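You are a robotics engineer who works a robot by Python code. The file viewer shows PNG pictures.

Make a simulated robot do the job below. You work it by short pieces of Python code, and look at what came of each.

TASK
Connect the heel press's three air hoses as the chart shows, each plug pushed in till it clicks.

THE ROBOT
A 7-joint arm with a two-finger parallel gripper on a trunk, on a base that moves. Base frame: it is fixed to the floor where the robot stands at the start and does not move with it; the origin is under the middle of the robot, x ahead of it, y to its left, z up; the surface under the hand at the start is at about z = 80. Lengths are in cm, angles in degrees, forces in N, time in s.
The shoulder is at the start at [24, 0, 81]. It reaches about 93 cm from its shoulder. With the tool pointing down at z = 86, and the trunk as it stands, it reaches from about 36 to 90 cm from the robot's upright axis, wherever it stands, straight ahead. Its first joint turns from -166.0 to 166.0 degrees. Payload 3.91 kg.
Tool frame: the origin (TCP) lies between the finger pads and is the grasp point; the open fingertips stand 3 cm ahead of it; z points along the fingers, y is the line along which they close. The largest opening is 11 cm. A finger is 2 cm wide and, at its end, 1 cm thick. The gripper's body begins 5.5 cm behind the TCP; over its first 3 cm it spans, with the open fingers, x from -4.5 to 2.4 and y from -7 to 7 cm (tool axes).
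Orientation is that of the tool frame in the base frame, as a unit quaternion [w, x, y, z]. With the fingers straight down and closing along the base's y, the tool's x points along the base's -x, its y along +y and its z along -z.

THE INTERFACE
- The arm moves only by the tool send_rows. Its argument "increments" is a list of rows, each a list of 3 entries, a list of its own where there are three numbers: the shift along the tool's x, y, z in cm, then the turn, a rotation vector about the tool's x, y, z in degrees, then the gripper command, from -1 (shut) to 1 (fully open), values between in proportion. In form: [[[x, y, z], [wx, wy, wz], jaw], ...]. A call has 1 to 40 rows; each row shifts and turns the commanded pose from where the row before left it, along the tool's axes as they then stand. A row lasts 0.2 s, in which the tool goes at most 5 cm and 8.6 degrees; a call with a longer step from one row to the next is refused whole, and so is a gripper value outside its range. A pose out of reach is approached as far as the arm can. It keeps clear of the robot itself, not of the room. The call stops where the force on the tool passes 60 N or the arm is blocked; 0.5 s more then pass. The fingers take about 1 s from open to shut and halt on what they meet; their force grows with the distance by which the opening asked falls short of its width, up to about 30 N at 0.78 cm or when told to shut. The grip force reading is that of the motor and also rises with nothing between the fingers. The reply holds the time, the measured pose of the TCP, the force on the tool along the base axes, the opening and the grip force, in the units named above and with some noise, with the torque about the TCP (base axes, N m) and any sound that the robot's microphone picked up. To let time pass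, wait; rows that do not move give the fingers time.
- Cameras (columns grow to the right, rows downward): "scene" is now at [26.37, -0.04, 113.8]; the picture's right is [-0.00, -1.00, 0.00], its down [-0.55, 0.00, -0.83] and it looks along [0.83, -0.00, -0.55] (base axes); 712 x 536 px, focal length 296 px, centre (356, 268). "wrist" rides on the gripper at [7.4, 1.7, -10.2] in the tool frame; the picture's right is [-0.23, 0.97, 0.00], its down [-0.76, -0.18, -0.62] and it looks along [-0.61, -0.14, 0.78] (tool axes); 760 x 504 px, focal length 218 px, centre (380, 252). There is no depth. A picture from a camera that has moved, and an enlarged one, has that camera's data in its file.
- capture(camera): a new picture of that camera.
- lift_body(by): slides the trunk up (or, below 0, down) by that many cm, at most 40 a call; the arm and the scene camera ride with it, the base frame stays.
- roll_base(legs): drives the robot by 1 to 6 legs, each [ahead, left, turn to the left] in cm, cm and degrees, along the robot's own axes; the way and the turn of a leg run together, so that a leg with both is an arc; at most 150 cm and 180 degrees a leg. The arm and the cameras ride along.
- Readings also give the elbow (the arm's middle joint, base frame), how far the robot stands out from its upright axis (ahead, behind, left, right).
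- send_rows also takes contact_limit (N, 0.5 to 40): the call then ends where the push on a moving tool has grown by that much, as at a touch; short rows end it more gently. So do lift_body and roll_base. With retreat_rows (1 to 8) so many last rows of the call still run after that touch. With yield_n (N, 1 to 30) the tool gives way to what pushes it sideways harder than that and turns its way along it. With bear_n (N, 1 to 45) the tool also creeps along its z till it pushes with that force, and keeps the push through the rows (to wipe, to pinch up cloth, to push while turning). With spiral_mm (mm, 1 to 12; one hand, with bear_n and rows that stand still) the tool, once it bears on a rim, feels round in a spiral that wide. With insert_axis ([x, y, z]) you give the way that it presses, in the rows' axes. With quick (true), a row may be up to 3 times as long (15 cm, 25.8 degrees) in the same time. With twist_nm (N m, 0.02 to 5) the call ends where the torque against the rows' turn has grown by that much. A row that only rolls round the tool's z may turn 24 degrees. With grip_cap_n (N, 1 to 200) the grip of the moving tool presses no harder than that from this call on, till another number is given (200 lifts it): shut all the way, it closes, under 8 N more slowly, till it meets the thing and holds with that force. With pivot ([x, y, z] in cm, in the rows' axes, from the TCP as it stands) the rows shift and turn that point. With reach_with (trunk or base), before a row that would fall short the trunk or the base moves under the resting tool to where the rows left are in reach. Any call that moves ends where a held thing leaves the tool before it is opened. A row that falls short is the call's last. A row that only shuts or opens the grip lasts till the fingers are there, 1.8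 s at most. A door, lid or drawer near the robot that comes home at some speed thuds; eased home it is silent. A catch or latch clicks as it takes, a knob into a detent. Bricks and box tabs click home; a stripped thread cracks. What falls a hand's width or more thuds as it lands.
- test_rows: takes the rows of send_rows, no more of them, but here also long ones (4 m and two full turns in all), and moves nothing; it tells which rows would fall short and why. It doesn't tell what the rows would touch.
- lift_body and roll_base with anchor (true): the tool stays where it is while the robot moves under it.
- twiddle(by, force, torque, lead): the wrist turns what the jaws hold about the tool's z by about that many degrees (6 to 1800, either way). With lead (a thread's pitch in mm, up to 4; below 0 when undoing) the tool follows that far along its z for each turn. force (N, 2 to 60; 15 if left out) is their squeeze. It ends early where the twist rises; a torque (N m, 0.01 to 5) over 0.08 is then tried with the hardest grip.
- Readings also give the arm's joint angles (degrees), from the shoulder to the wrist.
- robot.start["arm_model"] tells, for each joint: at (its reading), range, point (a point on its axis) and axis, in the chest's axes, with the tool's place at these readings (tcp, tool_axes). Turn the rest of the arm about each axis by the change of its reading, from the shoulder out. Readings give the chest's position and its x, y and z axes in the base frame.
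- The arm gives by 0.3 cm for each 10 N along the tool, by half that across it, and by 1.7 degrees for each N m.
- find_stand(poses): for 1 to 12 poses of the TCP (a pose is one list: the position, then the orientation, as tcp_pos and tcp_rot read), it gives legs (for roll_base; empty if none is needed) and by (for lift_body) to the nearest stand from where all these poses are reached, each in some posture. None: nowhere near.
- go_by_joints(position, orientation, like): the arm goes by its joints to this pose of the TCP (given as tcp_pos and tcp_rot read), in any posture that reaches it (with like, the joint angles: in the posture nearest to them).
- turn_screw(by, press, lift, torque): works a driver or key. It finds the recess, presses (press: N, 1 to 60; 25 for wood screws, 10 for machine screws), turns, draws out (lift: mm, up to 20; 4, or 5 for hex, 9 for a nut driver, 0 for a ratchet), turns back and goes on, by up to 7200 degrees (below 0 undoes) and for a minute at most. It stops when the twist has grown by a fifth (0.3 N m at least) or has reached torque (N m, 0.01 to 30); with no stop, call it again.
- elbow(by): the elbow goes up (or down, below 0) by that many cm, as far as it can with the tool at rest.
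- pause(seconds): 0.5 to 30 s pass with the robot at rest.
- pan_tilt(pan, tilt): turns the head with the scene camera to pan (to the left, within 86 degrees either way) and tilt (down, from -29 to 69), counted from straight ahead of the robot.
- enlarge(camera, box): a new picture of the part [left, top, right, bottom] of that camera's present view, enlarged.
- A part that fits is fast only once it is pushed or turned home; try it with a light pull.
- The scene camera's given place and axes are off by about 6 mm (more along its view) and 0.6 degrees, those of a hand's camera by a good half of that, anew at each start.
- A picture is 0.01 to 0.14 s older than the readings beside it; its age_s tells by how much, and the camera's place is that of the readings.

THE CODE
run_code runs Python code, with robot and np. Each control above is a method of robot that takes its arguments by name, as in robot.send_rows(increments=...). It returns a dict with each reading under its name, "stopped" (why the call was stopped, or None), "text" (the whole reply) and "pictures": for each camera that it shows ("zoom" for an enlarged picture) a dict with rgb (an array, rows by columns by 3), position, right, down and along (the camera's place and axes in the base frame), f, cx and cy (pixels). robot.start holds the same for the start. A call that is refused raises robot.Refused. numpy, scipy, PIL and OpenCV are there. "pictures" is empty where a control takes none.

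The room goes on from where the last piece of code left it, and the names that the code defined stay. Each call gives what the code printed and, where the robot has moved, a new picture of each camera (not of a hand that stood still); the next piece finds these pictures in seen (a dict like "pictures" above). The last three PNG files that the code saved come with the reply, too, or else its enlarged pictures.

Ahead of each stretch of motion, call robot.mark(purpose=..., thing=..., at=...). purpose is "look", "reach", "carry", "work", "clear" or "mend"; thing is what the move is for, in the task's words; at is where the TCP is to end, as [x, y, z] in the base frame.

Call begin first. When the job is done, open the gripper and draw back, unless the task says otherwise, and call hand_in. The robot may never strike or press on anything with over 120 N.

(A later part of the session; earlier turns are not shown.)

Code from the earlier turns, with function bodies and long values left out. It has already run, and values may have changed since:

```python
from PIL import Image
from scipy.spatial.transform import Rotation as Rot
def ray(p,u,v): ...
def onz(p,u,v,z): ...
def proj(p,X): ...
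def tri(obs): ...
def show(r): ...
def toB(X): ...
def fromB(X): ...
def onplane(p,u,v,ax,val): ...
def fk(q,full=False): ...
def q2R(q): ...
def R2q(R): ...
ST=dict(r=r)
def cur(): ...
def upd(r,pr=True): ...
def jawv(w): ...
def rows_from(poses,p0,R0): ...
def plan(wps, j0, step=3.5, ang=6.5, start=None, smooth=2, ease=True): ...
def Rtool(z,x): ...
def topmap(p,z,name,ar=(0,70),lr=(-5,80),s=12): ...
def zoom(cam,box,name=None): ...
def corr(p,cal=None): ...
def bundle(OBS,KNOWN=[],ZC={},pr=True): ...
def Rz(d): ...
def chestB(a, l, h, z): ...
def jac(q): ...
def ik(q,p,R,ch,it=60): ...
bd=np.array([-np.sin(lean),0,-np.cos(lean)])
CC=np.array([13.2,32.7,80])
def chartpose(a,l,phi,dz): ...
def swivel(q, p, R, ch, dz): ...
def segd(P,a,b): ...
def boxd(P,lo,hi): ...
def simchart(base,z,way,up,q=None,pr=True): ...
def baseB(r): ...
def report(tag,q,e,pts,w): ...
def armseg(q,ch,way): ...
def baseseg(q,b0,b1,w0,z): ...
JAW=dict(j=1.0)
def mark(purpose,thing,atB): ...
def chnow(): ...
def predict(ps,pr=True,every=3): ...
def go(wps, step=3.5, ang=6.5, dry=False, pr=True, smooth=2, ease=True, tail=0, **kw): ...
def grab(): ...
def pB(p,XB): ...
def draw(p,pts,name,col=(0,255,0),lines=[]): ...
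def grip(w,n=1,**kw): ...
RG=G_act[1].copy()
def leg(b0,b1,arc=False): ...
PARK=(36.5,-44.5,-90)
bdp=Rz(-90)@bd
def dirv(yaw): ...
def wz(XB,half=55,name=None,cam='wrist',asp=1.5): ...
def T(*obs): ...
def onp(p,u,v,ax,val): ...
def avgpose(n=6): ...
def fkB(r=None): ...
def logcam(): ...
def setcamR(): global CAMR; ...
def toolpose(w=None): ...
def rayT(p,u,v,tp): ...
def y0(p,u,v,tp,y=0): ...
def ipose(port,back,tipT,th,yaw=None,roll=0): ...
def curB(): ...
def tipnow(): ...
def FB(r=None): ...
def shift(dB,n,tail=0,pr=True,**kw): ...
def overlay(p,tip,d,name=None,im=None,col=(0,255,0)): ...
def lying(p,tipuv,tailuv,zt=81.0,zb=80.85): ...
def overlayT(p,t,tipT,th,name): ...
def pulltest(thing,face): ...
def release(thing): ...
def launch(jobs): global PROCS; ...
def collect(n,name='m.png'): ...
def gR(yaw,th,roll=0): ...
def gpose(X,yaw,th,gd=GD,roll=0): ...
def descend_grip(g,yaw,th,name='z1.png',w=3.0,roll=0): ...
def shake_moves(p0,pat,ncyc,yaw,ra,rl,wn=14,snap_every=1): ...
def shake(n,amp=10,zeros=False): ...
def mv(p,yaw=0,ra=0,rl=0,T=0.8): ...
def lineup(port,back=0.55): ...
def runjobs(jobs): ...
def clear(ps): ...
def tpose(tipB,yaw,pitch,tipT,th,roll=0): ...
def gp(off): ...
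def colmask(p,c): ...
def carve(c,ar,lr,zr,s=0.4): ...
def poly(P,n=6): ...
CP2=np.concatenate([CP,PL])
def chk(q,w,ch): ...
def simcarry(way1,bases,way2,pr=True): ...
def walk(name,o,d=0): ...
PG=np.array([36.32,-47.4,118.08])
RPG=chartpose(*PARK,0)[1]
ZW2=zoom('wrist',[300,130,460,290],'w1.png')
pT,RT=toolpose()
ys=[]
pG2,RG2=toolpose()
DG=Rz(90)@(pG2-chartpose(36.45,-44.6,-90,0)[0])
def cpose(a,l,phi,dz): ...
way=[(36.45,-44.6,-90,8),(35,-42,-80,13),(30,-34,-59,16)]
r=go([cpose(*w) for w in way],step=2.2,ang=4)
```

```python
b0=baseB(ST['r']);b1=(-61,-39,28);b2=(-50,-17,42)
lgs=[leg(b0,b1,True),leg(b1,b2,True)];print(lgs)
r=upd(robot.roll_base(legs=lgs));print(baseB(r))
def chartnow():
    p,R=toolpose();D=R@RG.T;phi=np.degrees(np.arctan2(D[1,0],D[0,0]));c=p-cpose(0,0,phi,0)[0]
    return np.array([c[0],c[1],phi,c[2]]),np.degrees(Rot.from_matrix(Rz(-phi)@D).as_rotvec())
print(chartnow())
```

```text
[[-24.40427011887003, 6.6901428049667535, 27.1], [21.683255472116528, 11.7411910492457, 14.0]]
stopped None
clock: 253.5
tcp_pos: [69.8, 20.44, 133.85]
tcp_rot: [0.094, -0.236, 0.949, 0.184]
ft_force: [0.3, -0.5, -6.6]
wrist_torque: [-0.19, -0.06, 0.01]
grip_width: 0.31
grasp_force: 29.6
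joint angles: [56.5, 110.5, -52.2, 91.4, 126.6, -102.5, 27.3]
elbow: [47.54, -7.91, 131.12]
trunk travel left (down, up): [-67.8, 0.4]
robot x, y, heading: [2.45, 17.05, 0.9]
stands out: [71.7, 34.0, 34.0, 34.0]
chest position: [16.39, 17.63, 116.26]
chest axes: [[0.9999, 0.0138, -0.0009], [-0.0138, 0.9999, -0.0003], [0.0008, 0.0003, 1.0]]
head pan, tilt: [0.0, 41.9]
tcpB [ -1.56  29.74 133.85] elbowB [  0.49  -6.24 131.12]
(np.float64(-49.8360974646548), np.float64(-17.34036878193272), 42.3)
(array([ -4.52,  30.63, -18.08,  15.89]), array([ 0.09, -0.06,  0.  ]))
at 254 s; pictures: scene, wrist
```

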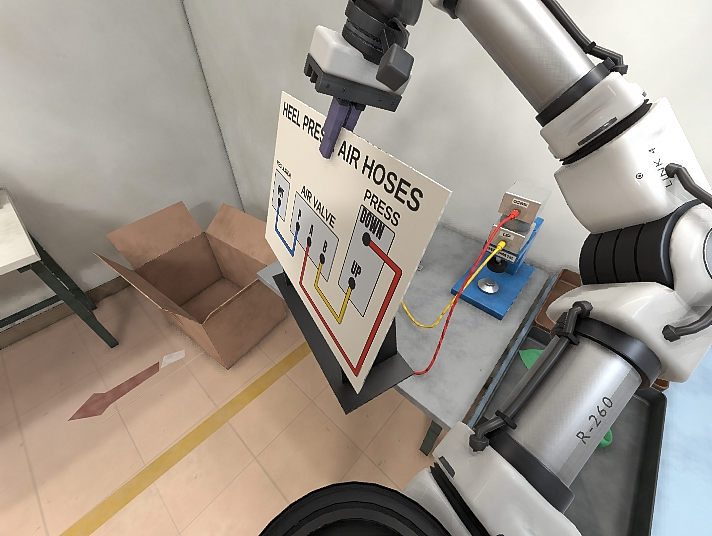

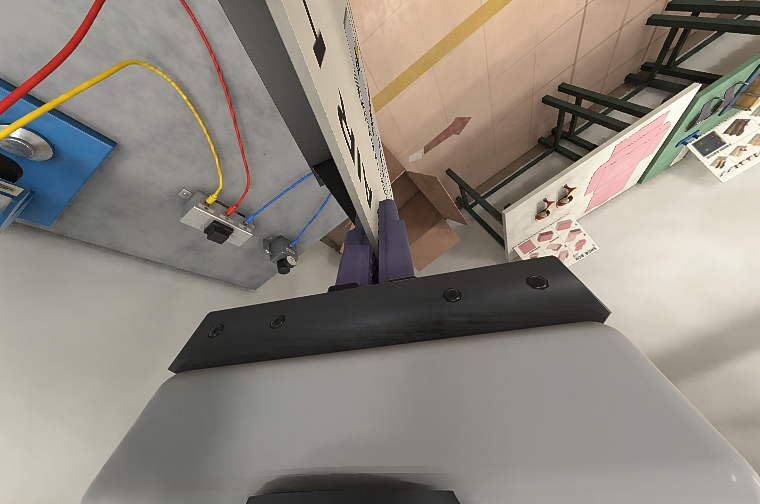

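```python
r=go([cpose(-2,30.3,-18.5,7),cpose(-0.3,30,-19,2.5),cpose(-0.3,30,-19,0.9)],step=2.2,ang=4,tail=2,pr=False)
print(r['stopped'],FB(),chartnow())
F0=FB()
r=shift([0,0,-1.2],6,contact_limit=2.0)
print(r['stopped'],chartnow())
ZC=zoom('scene',[250,280,490,460],'s1.png')
ZD=zoom('wrist',[100,0,400,200],'w1.png')
```

```text
None [ 0.06  0.02 -5.99] (array([ -0.31,  30.06, -18.98,   0.92]), array([-0.03,  0.08,  0.  ]))
clock: 258.2
ft_force: [0.1, 0.4, -5.6]
wrist_torque: [-0.15, -0.09, 0.0]
grip_width: 0.31
grasp_force: 30.0
stopped in row 6: the force on the tool changed by as much as was asked; the commanded pose now lies on the row's line, as far along as the tool got
F [-0.19  0.37 -5.6 ] tip [  3.16  33.09 115.8 ]
stopped in row 6: the force on the tool changed by as much as was asked; the commanded pose now lies on the row's line, as far along as the tool got (array([ -0.15,  30.15, -19.07,   0.11]), array([-0.02,  0.11,  0.  ]))
at 258 s; pictures: scene, wrist, s1.png, w1.png
```

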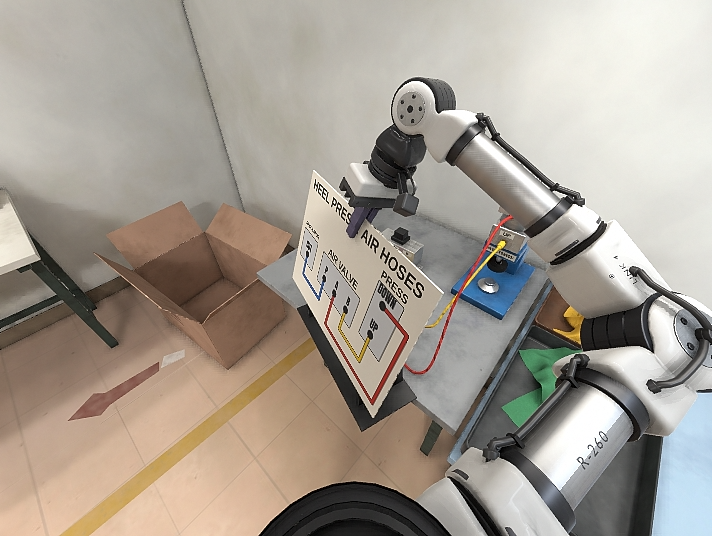

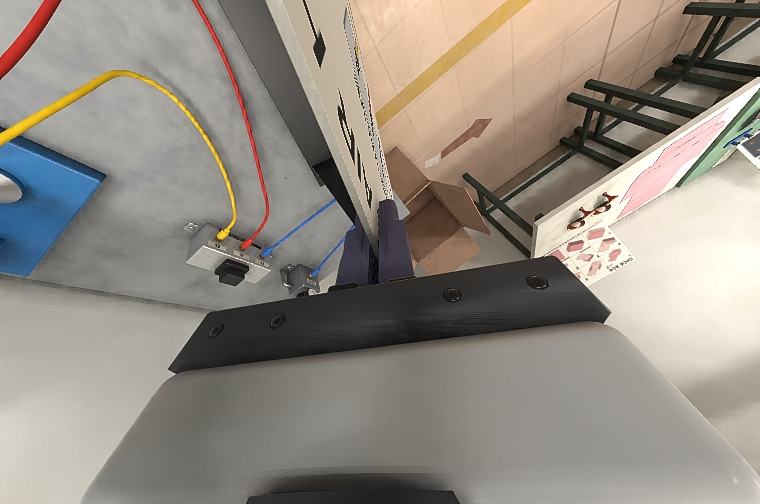

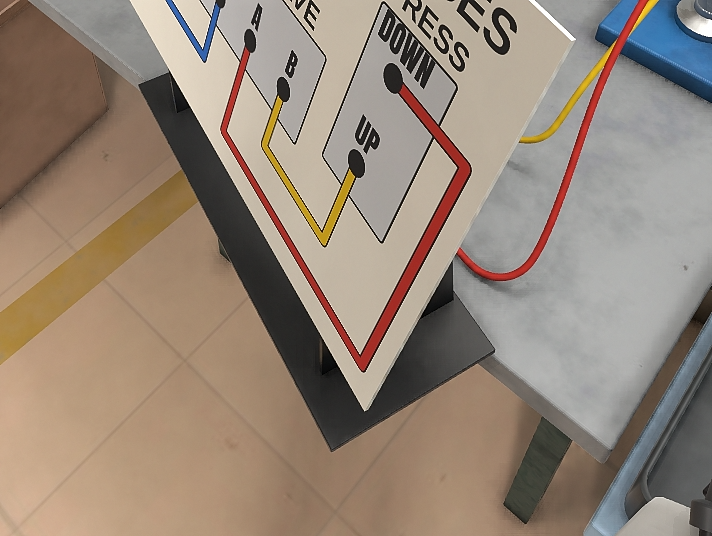

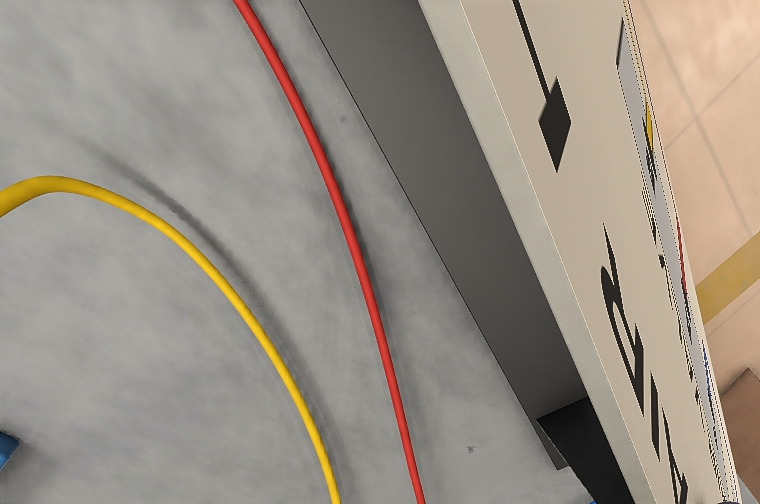

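```python
r=go([cpose(0.8,30.2,-18,0.28),cpose(6.5,30.6,-9,0.28)],step=0.6,ang=1.2,contact_limit=4.0,pr=False,smooth=0)
print(r['stopped'],FB(),r['wrist_torque'],r.get('heard'),chartnow())
ZC=zoom('scene',[290,230,530,410],'s1.png')
ZD=zoom('wrist',[60,0,400,280],'w1.png')
```

```text
None [ 0.03 -0.64 -6.5 ] [-0.07, 0.07, -0.06] None (array([ 6.4 , 30.6 , -9.  ,  0.34]), array([ 0.07, -0.17,  0.  ]))
at 262 s; pictures: scene, wrist, s1.png, w1.png
```

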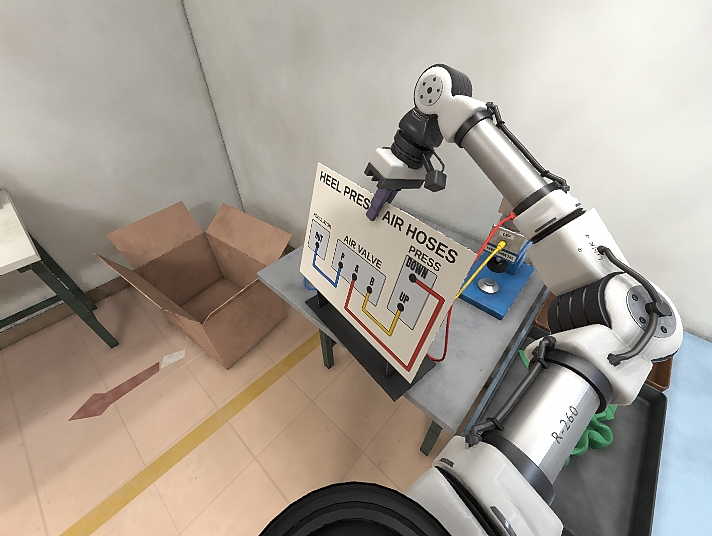

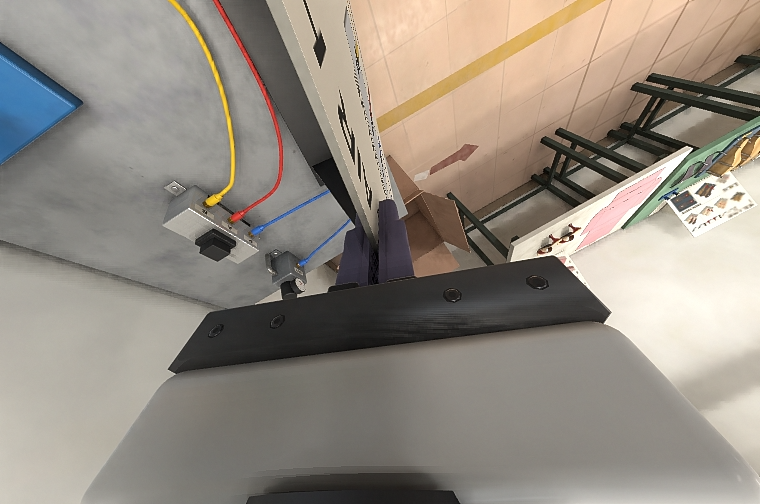

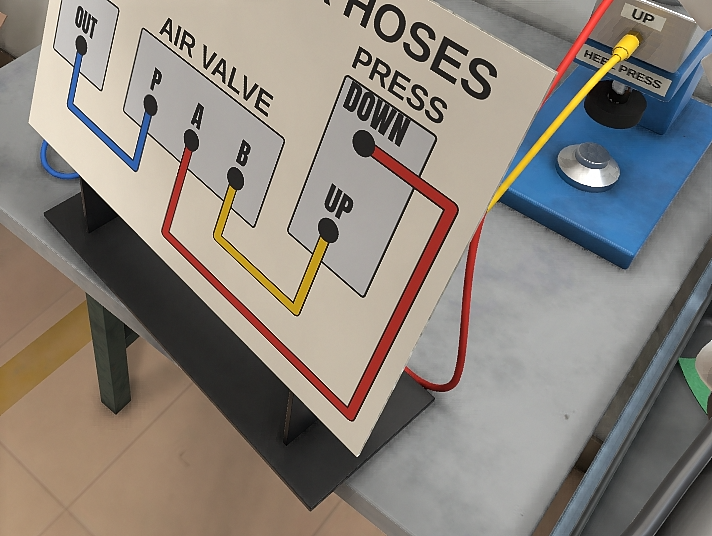

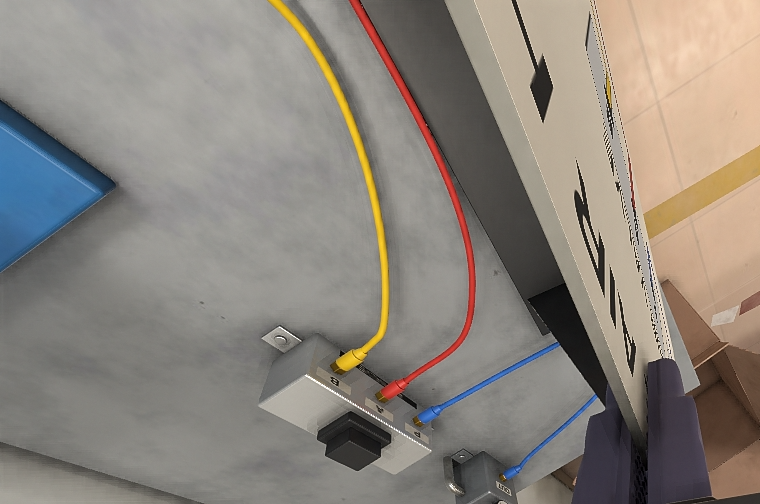

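```python
q=np.array(ST['r']['joint angles']);ch=chnow()
for w in[(8,30.7,-6,0.25),(9.7,30.8,-3.5,0.25),(11.4,31,-1,0.25)]:
    q,c,pts=chk(q,w,ch);print(w,q.round(0),np.round(c,1),pts[3].round(0))
if c[0]<0.2 and c[2]>8.5:
    r=go([cpose(11.4,31,-1,0.26)],step=0.6,ang=1.2,contact_limit=4.0,pr=False,smooth=0)
    print(r['stopped'],FB(),r['wrist_torque'],r.get('heard'),chartnow())
    ZC=zoom('scene',[290,230,530,410],'s1.png')
    ZD=zoom('wrist',[60,0,400,280],'w1.png')
```

```text
(8, 30.7, -6, 0.25) [  55.   96.  -64.   84.  114. -102.   -2.] [ 0.  16.1  8.5 33.8  0.3 20.5 11.5] [  3.  -6. 121.]
(9.7, 30.8, -3.5, 0.25) [  53.   96.  -65.   78.  113. -104.   -7.] [ 0.  16.2  8.6 36.   0.4 18.5 11.2] [  3.  -5. 121.]
(11.4, 31, -1, 0.25) [  51.   97.  -65.   73.  112. -106.  -12.] [ 0.  16.8  9.3 38.3  0.2 16.4 11.1] [  3.  -3. 122.]
None [-0.96 -0.58 -5.7 ] [-0.01, 0.23, -0.12] None (array([11.32, 30.83, -1.22,  0.11]), array([ 0.15,  0.03, -0.  ]))
at 264 s; pictures: scene, wrist, s1.png, w1.png
```

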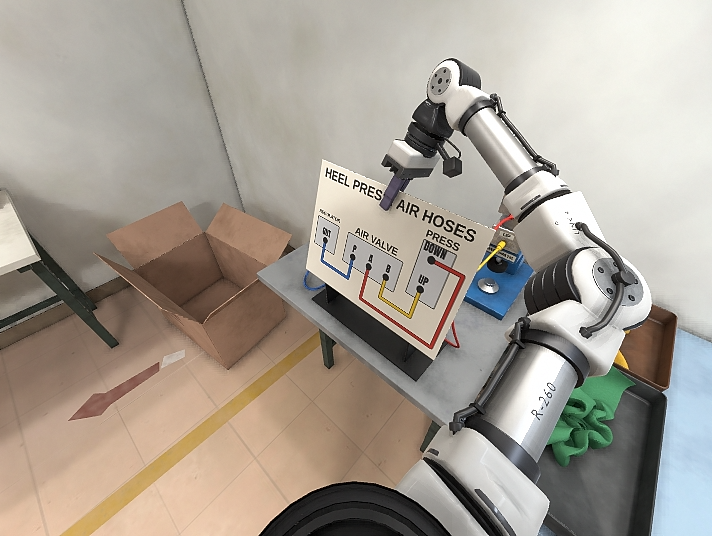

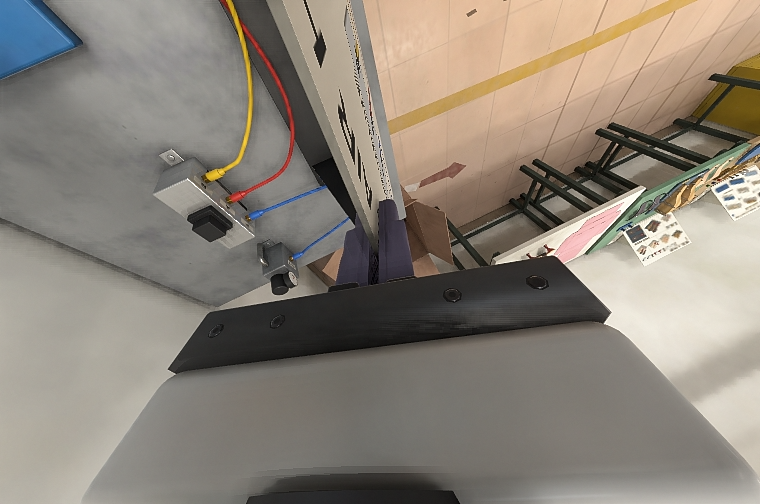

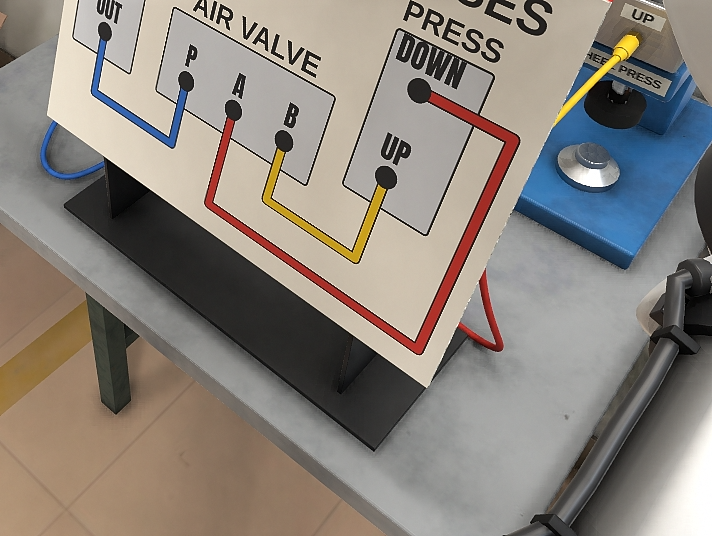

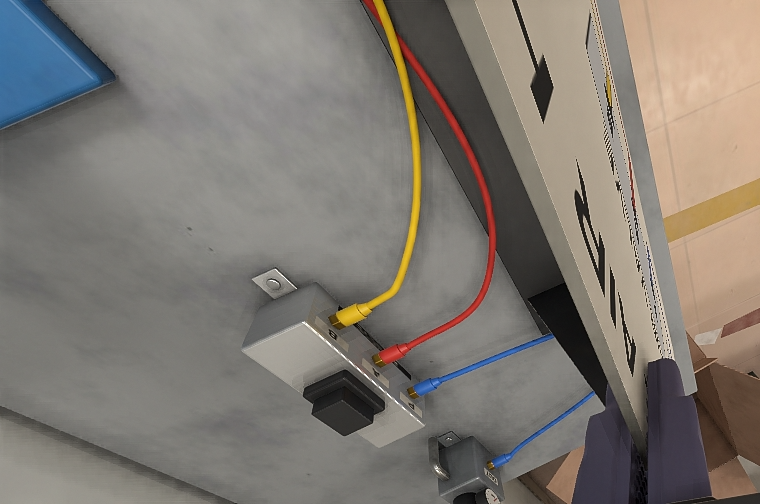

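```python
r=shift([-0.05,0,-0.3],2,tail=2,contact_limit=5.5)
print(r['stopped'],chartnow())
```

```text
clock: 265.5
ft_force: [-0.7, 0.8, -5.3]
mean force: [1.37, 1.03, -0.63]
wrist_torque: [-0.03, 0.28, -0.1]
grip_width: 0.31
grasp_force: 30.0
stopped in row 4: the force on the tool changed by as much as was asked; the commanded pose now lies on the row's line, as far along as the tool got
F [ 0.35  1.68 -0.63] tip [ 13.62  34.67 115.71]
stopped in row 4: the force on the tool changed by as much as was asked; the commanded pose now lies on the row's line, as far along as the tool got (array([11.39, 30.84, -0.97,  0.01]), array([ 0.06,  0.08, -0.  ]))
at 266 s; pictures: scene, wrist
```

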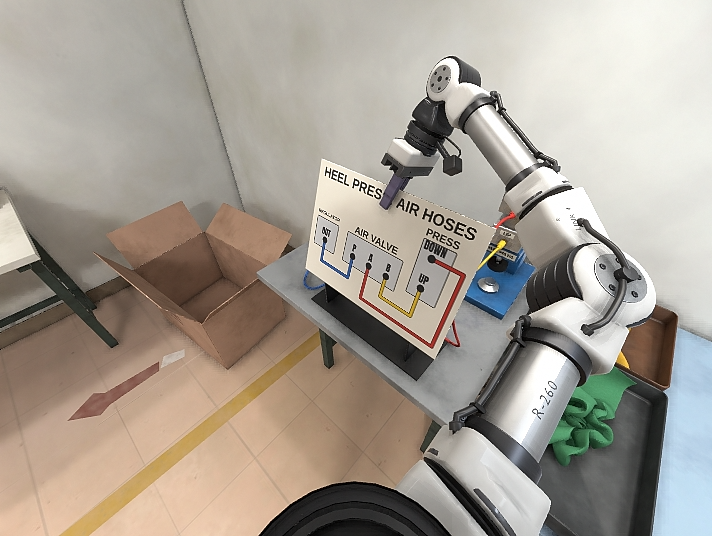

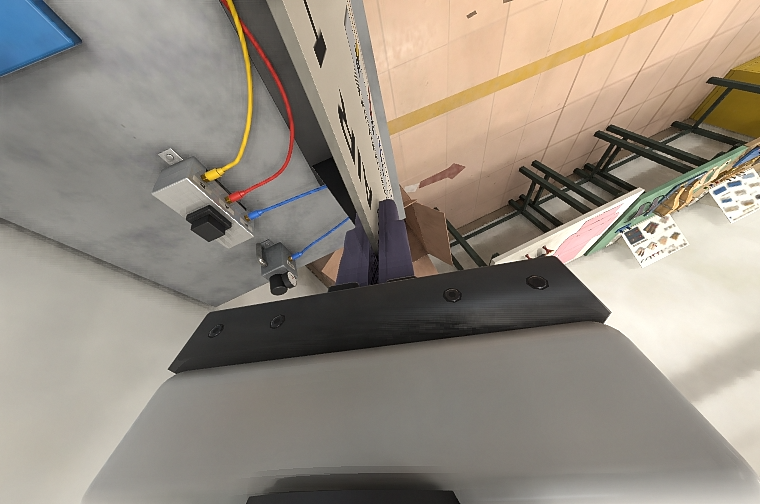

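```python
pN,RN=toolpose();bdn=Rz(-1)@bd
Wc=[(pN-bdn*8,RN,5.0),(pN-bdn*14+[-3,-2,0],RN,8.0),(np.array([2,16,138.]),Rz(-22)@RN,11.0)]
JAW['j']=jawv(4.0)
ps=go(Wc,dry=True);out=predict(ps,pr=False)
Pw=(CP2-CC)@Rz(-1).T+[11.4,30.8,80]
cl=[(segd(Pw,pts[1],pts[3]),segd(Pw,pts[3],pts[5])) for q,e,pts in out];print(np.round(cl,1).T)
if np.min(cl)>8.5:
    mark('clear','chart stand',Wc[-1][0])
    r=upd(robot.send_rows(increments=[[[0,0,0],[0,0,0],JAW['j']]]),False);print(r['grip_width'],FB(),r.get('heard'))
    r=go(Wc[:2],step=2.5)
```

```text
2 [ 16.  30. 125.] [  47.  105.  -67.   60.  118. -110.  -18.] err 0.0 elb [  2.  -1. 127.] wr [ 22.  24. 144.]
5 [ 13.  27. 132.] [  51.  111.  -62.   61.  122. -114.  -12.] err 0.0 elb [  1.  -3. 130.] wr [ 19.  21. 151.]
8 [  7.  21. 136.] [  66.  113.  -54.   80.  130. -110.    7.] err 0.0 elb [ -1. -12. 132.] wr [ 11.  14. 154.]
11 [  2.  16. 138.] [  77.  114.  -47.   89.  136. -109.   18.] err 0.0 elb [ -4. -17. 133.] wr [  5.   8. 157.]
12 every row is in reach
[[17.2 17.1 17.4 18.2 19.5 21.4 23.7 26.2 28.9 31.4 33.4 34.6]
 [11.  12.4 14.1 15.9 17.7 19.5 21.5 23.7 26.1 28.4 30.3 31.6]]
3.98 [-0.16 -0.22 -1.56] None
stopped None
clock: 268.6
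tcp_pos: [81.85, 8.37, 131.09]
tcp_rot: [0.066, -0.374, 0.904, 0.198]
ft_force: [0.3, 0.3, -0.4]
wrist_torque: [0.01, 0.03, 0.02]
grip_width: 8.0
grasp_force: 0.1
joint angles: [45.5, 111.6, -65.8, 51.4, 120.1, -115.6, -19.5]
elbow: [51.75, -3.26, 130.86]
joints allow a turn about the tool's z of: [200.0, -150.0]
trunk travel left (down, up): [-67.6, 0.6]
robot x, y, heading: [2.49, 17.06, 0.9]
stands out: [85.3, 34.0, 34.0, 34.0]
chest position: [16.41, 17.61, 116.13]
chest axes: [[0.9999, 0.0138, -0.0002], [-0.0138, 0.9999, 0.0], [0.0002, 0.0, 1.0]]
head pan, tilt: [0.0, 41.9]
tcpB [ 15.46  28.66 131.09] elbowB [  0.58   0.03 130.86]
at 269 s; pictures: scene, wrist
```

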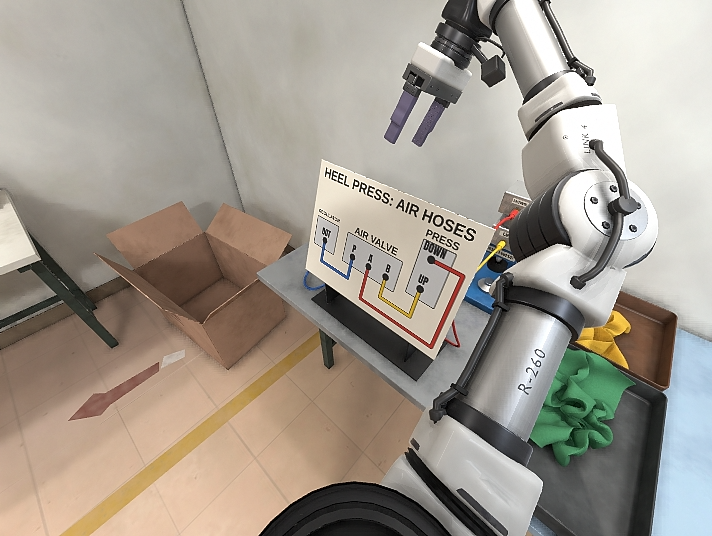

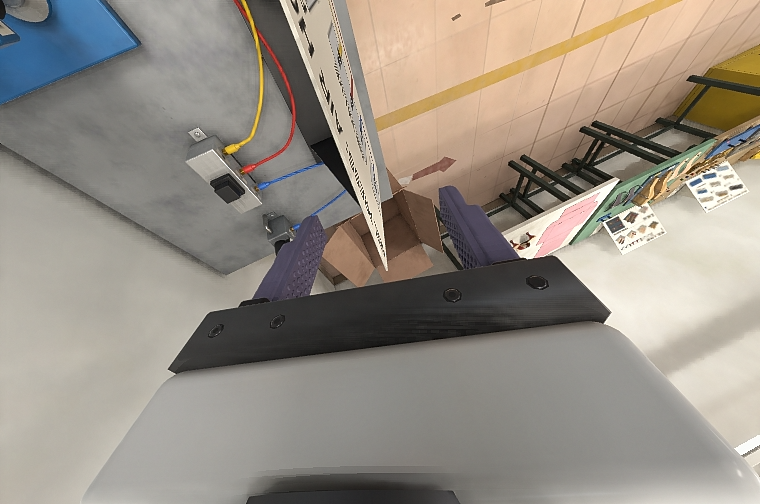

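```python
ZE=zoom('wrist',[180,120,340,250],'e1.png')
ZF=zoom('scene',[470,190,550,265],'e2.png')
SE=seen['scene'];SE['cam']='s'
ZH=zoom('scene',[280,145,520,390],None)
S0=dict(robot.start['pictures']['scene']);S0['cam']='s'
def corners(w):
    P=np.array([[-7.4,-19,0.3],[-7.4,19,0.3],[3.0,-21.3,39.3],[3.0,21.3,39.3]]);return P@Rz(w[2]).T+[w[0],w[1],80]
draw(ZH,corners((11.4,30.8,-1)),'h1.png');draw(S0,corners((13.2,32.7,0)),'h2.png')
Image.fromarray(np.concatenate([np.array(Image.open('h1.png')),np.array(Image.open('h2.png'))],1)).save('e3.png')
import os;os.remove('h1.png');os.remove('h2.png')
```

```text
at 269 s; pictures: e1.png, e2.png, e3.png
```

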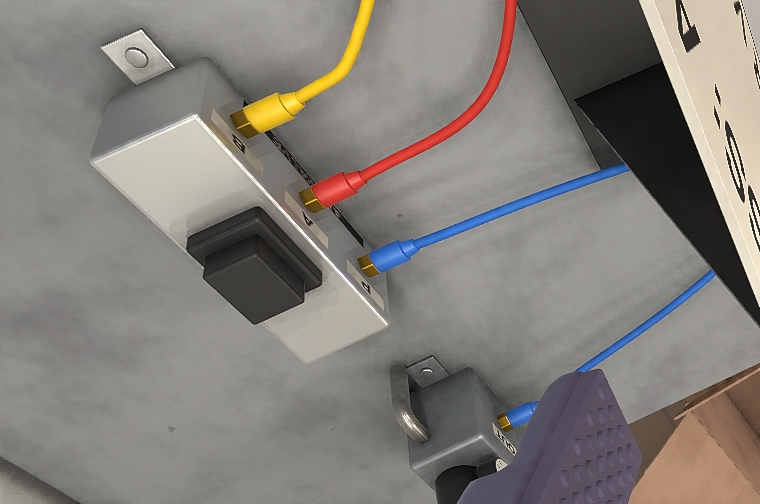

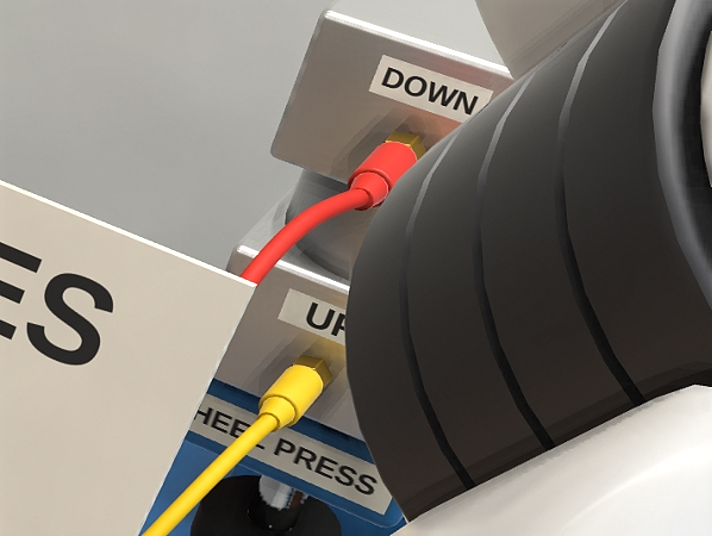

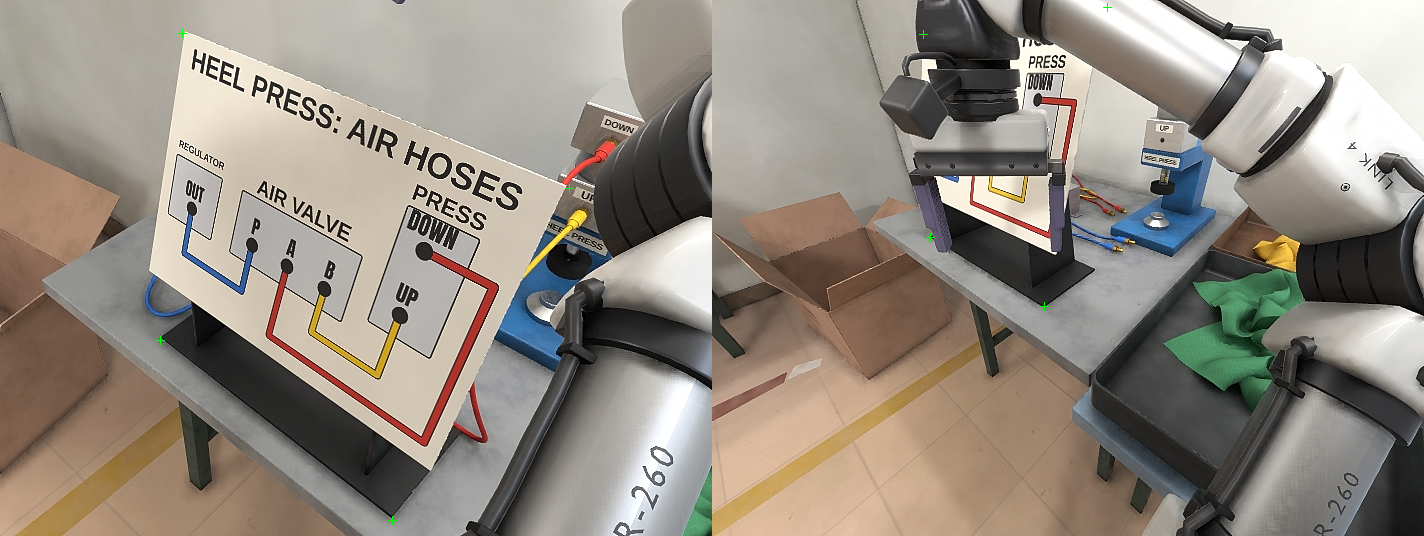

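```python
mark('clear','chart stand',Wc[-1][0])
r=go([Wc[-1]])
print(r['grip_width'],r.get('heard'))
ZF=zoom('scene',[430,180,560,370],'e2.png')
```

```text
stopped None
clock: 270.7
tcp_pos: [63.37, 7.8, 138.0]
tcp_rot: [0.102, -0.193, 0.959, 0.179]
ft_force: [-0.4, 0.2, 0.5]
wrist_torque: [0.0, -0.01, -0.03]
grip_width: 10.77
grasp_force: 0.1
joint angles: [77.7, 115.2, -48.4, 89.3, 137.0, -107.8, 17.5]
elbow: [35.96, -12.71, 133.34]
joints allow a turn about the tool's z of: [0.0, -190.0]
trunk travel left (down, up): [-67.6, 0.6]
robot x, y, heading: [2.49, 17.06, 0.9]
stands out: [64.9, 34.0, 34.0, 37.2]
chest position: [16.45, 17.58, 116.1]
chest axes: [[0.9999, 0.0139, -0.0003], [-0.0139, 0.9999, 0.0002], [0.0003, -0.0002, 1.0]]
head pan, tilt: [0.0, 41.9]
tcpB [  1.98  16.01 138.  ] elbowB [ -5.02 -17.5  133.34]
10.77 None
at 271 s; pictures: scene, wrist, e2.png
```

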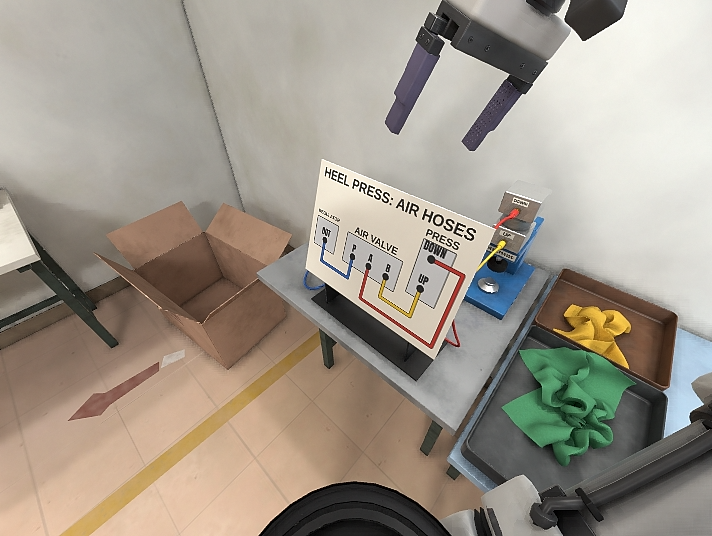

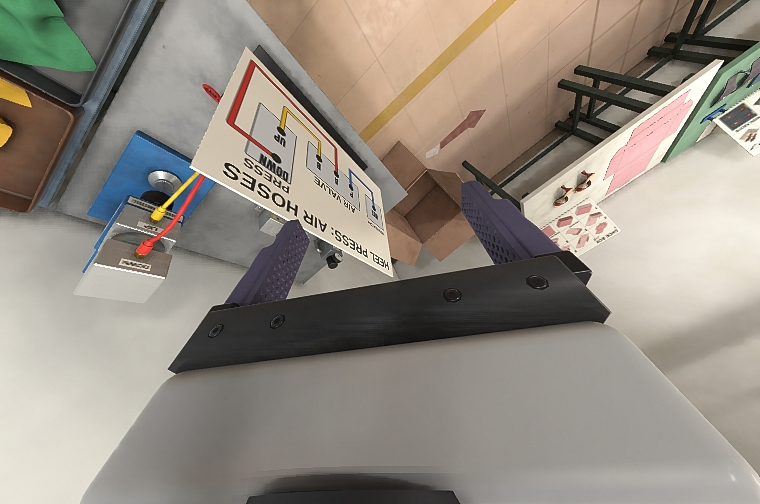

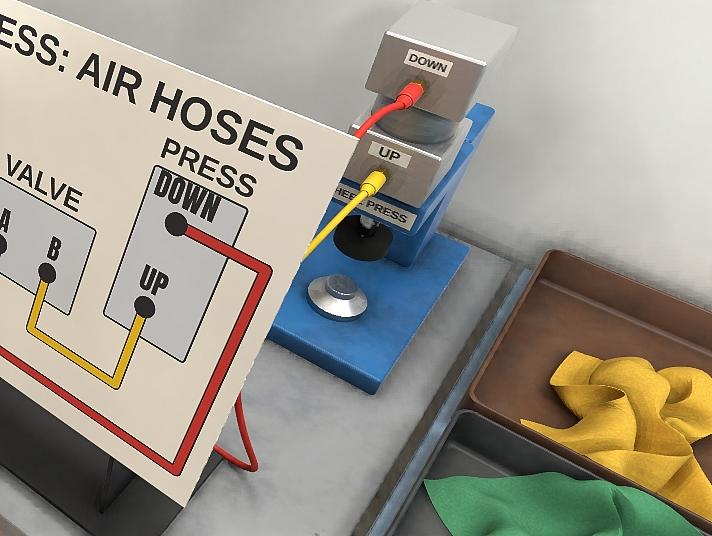

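Request:
hand_in()

```text
Handed in.
```

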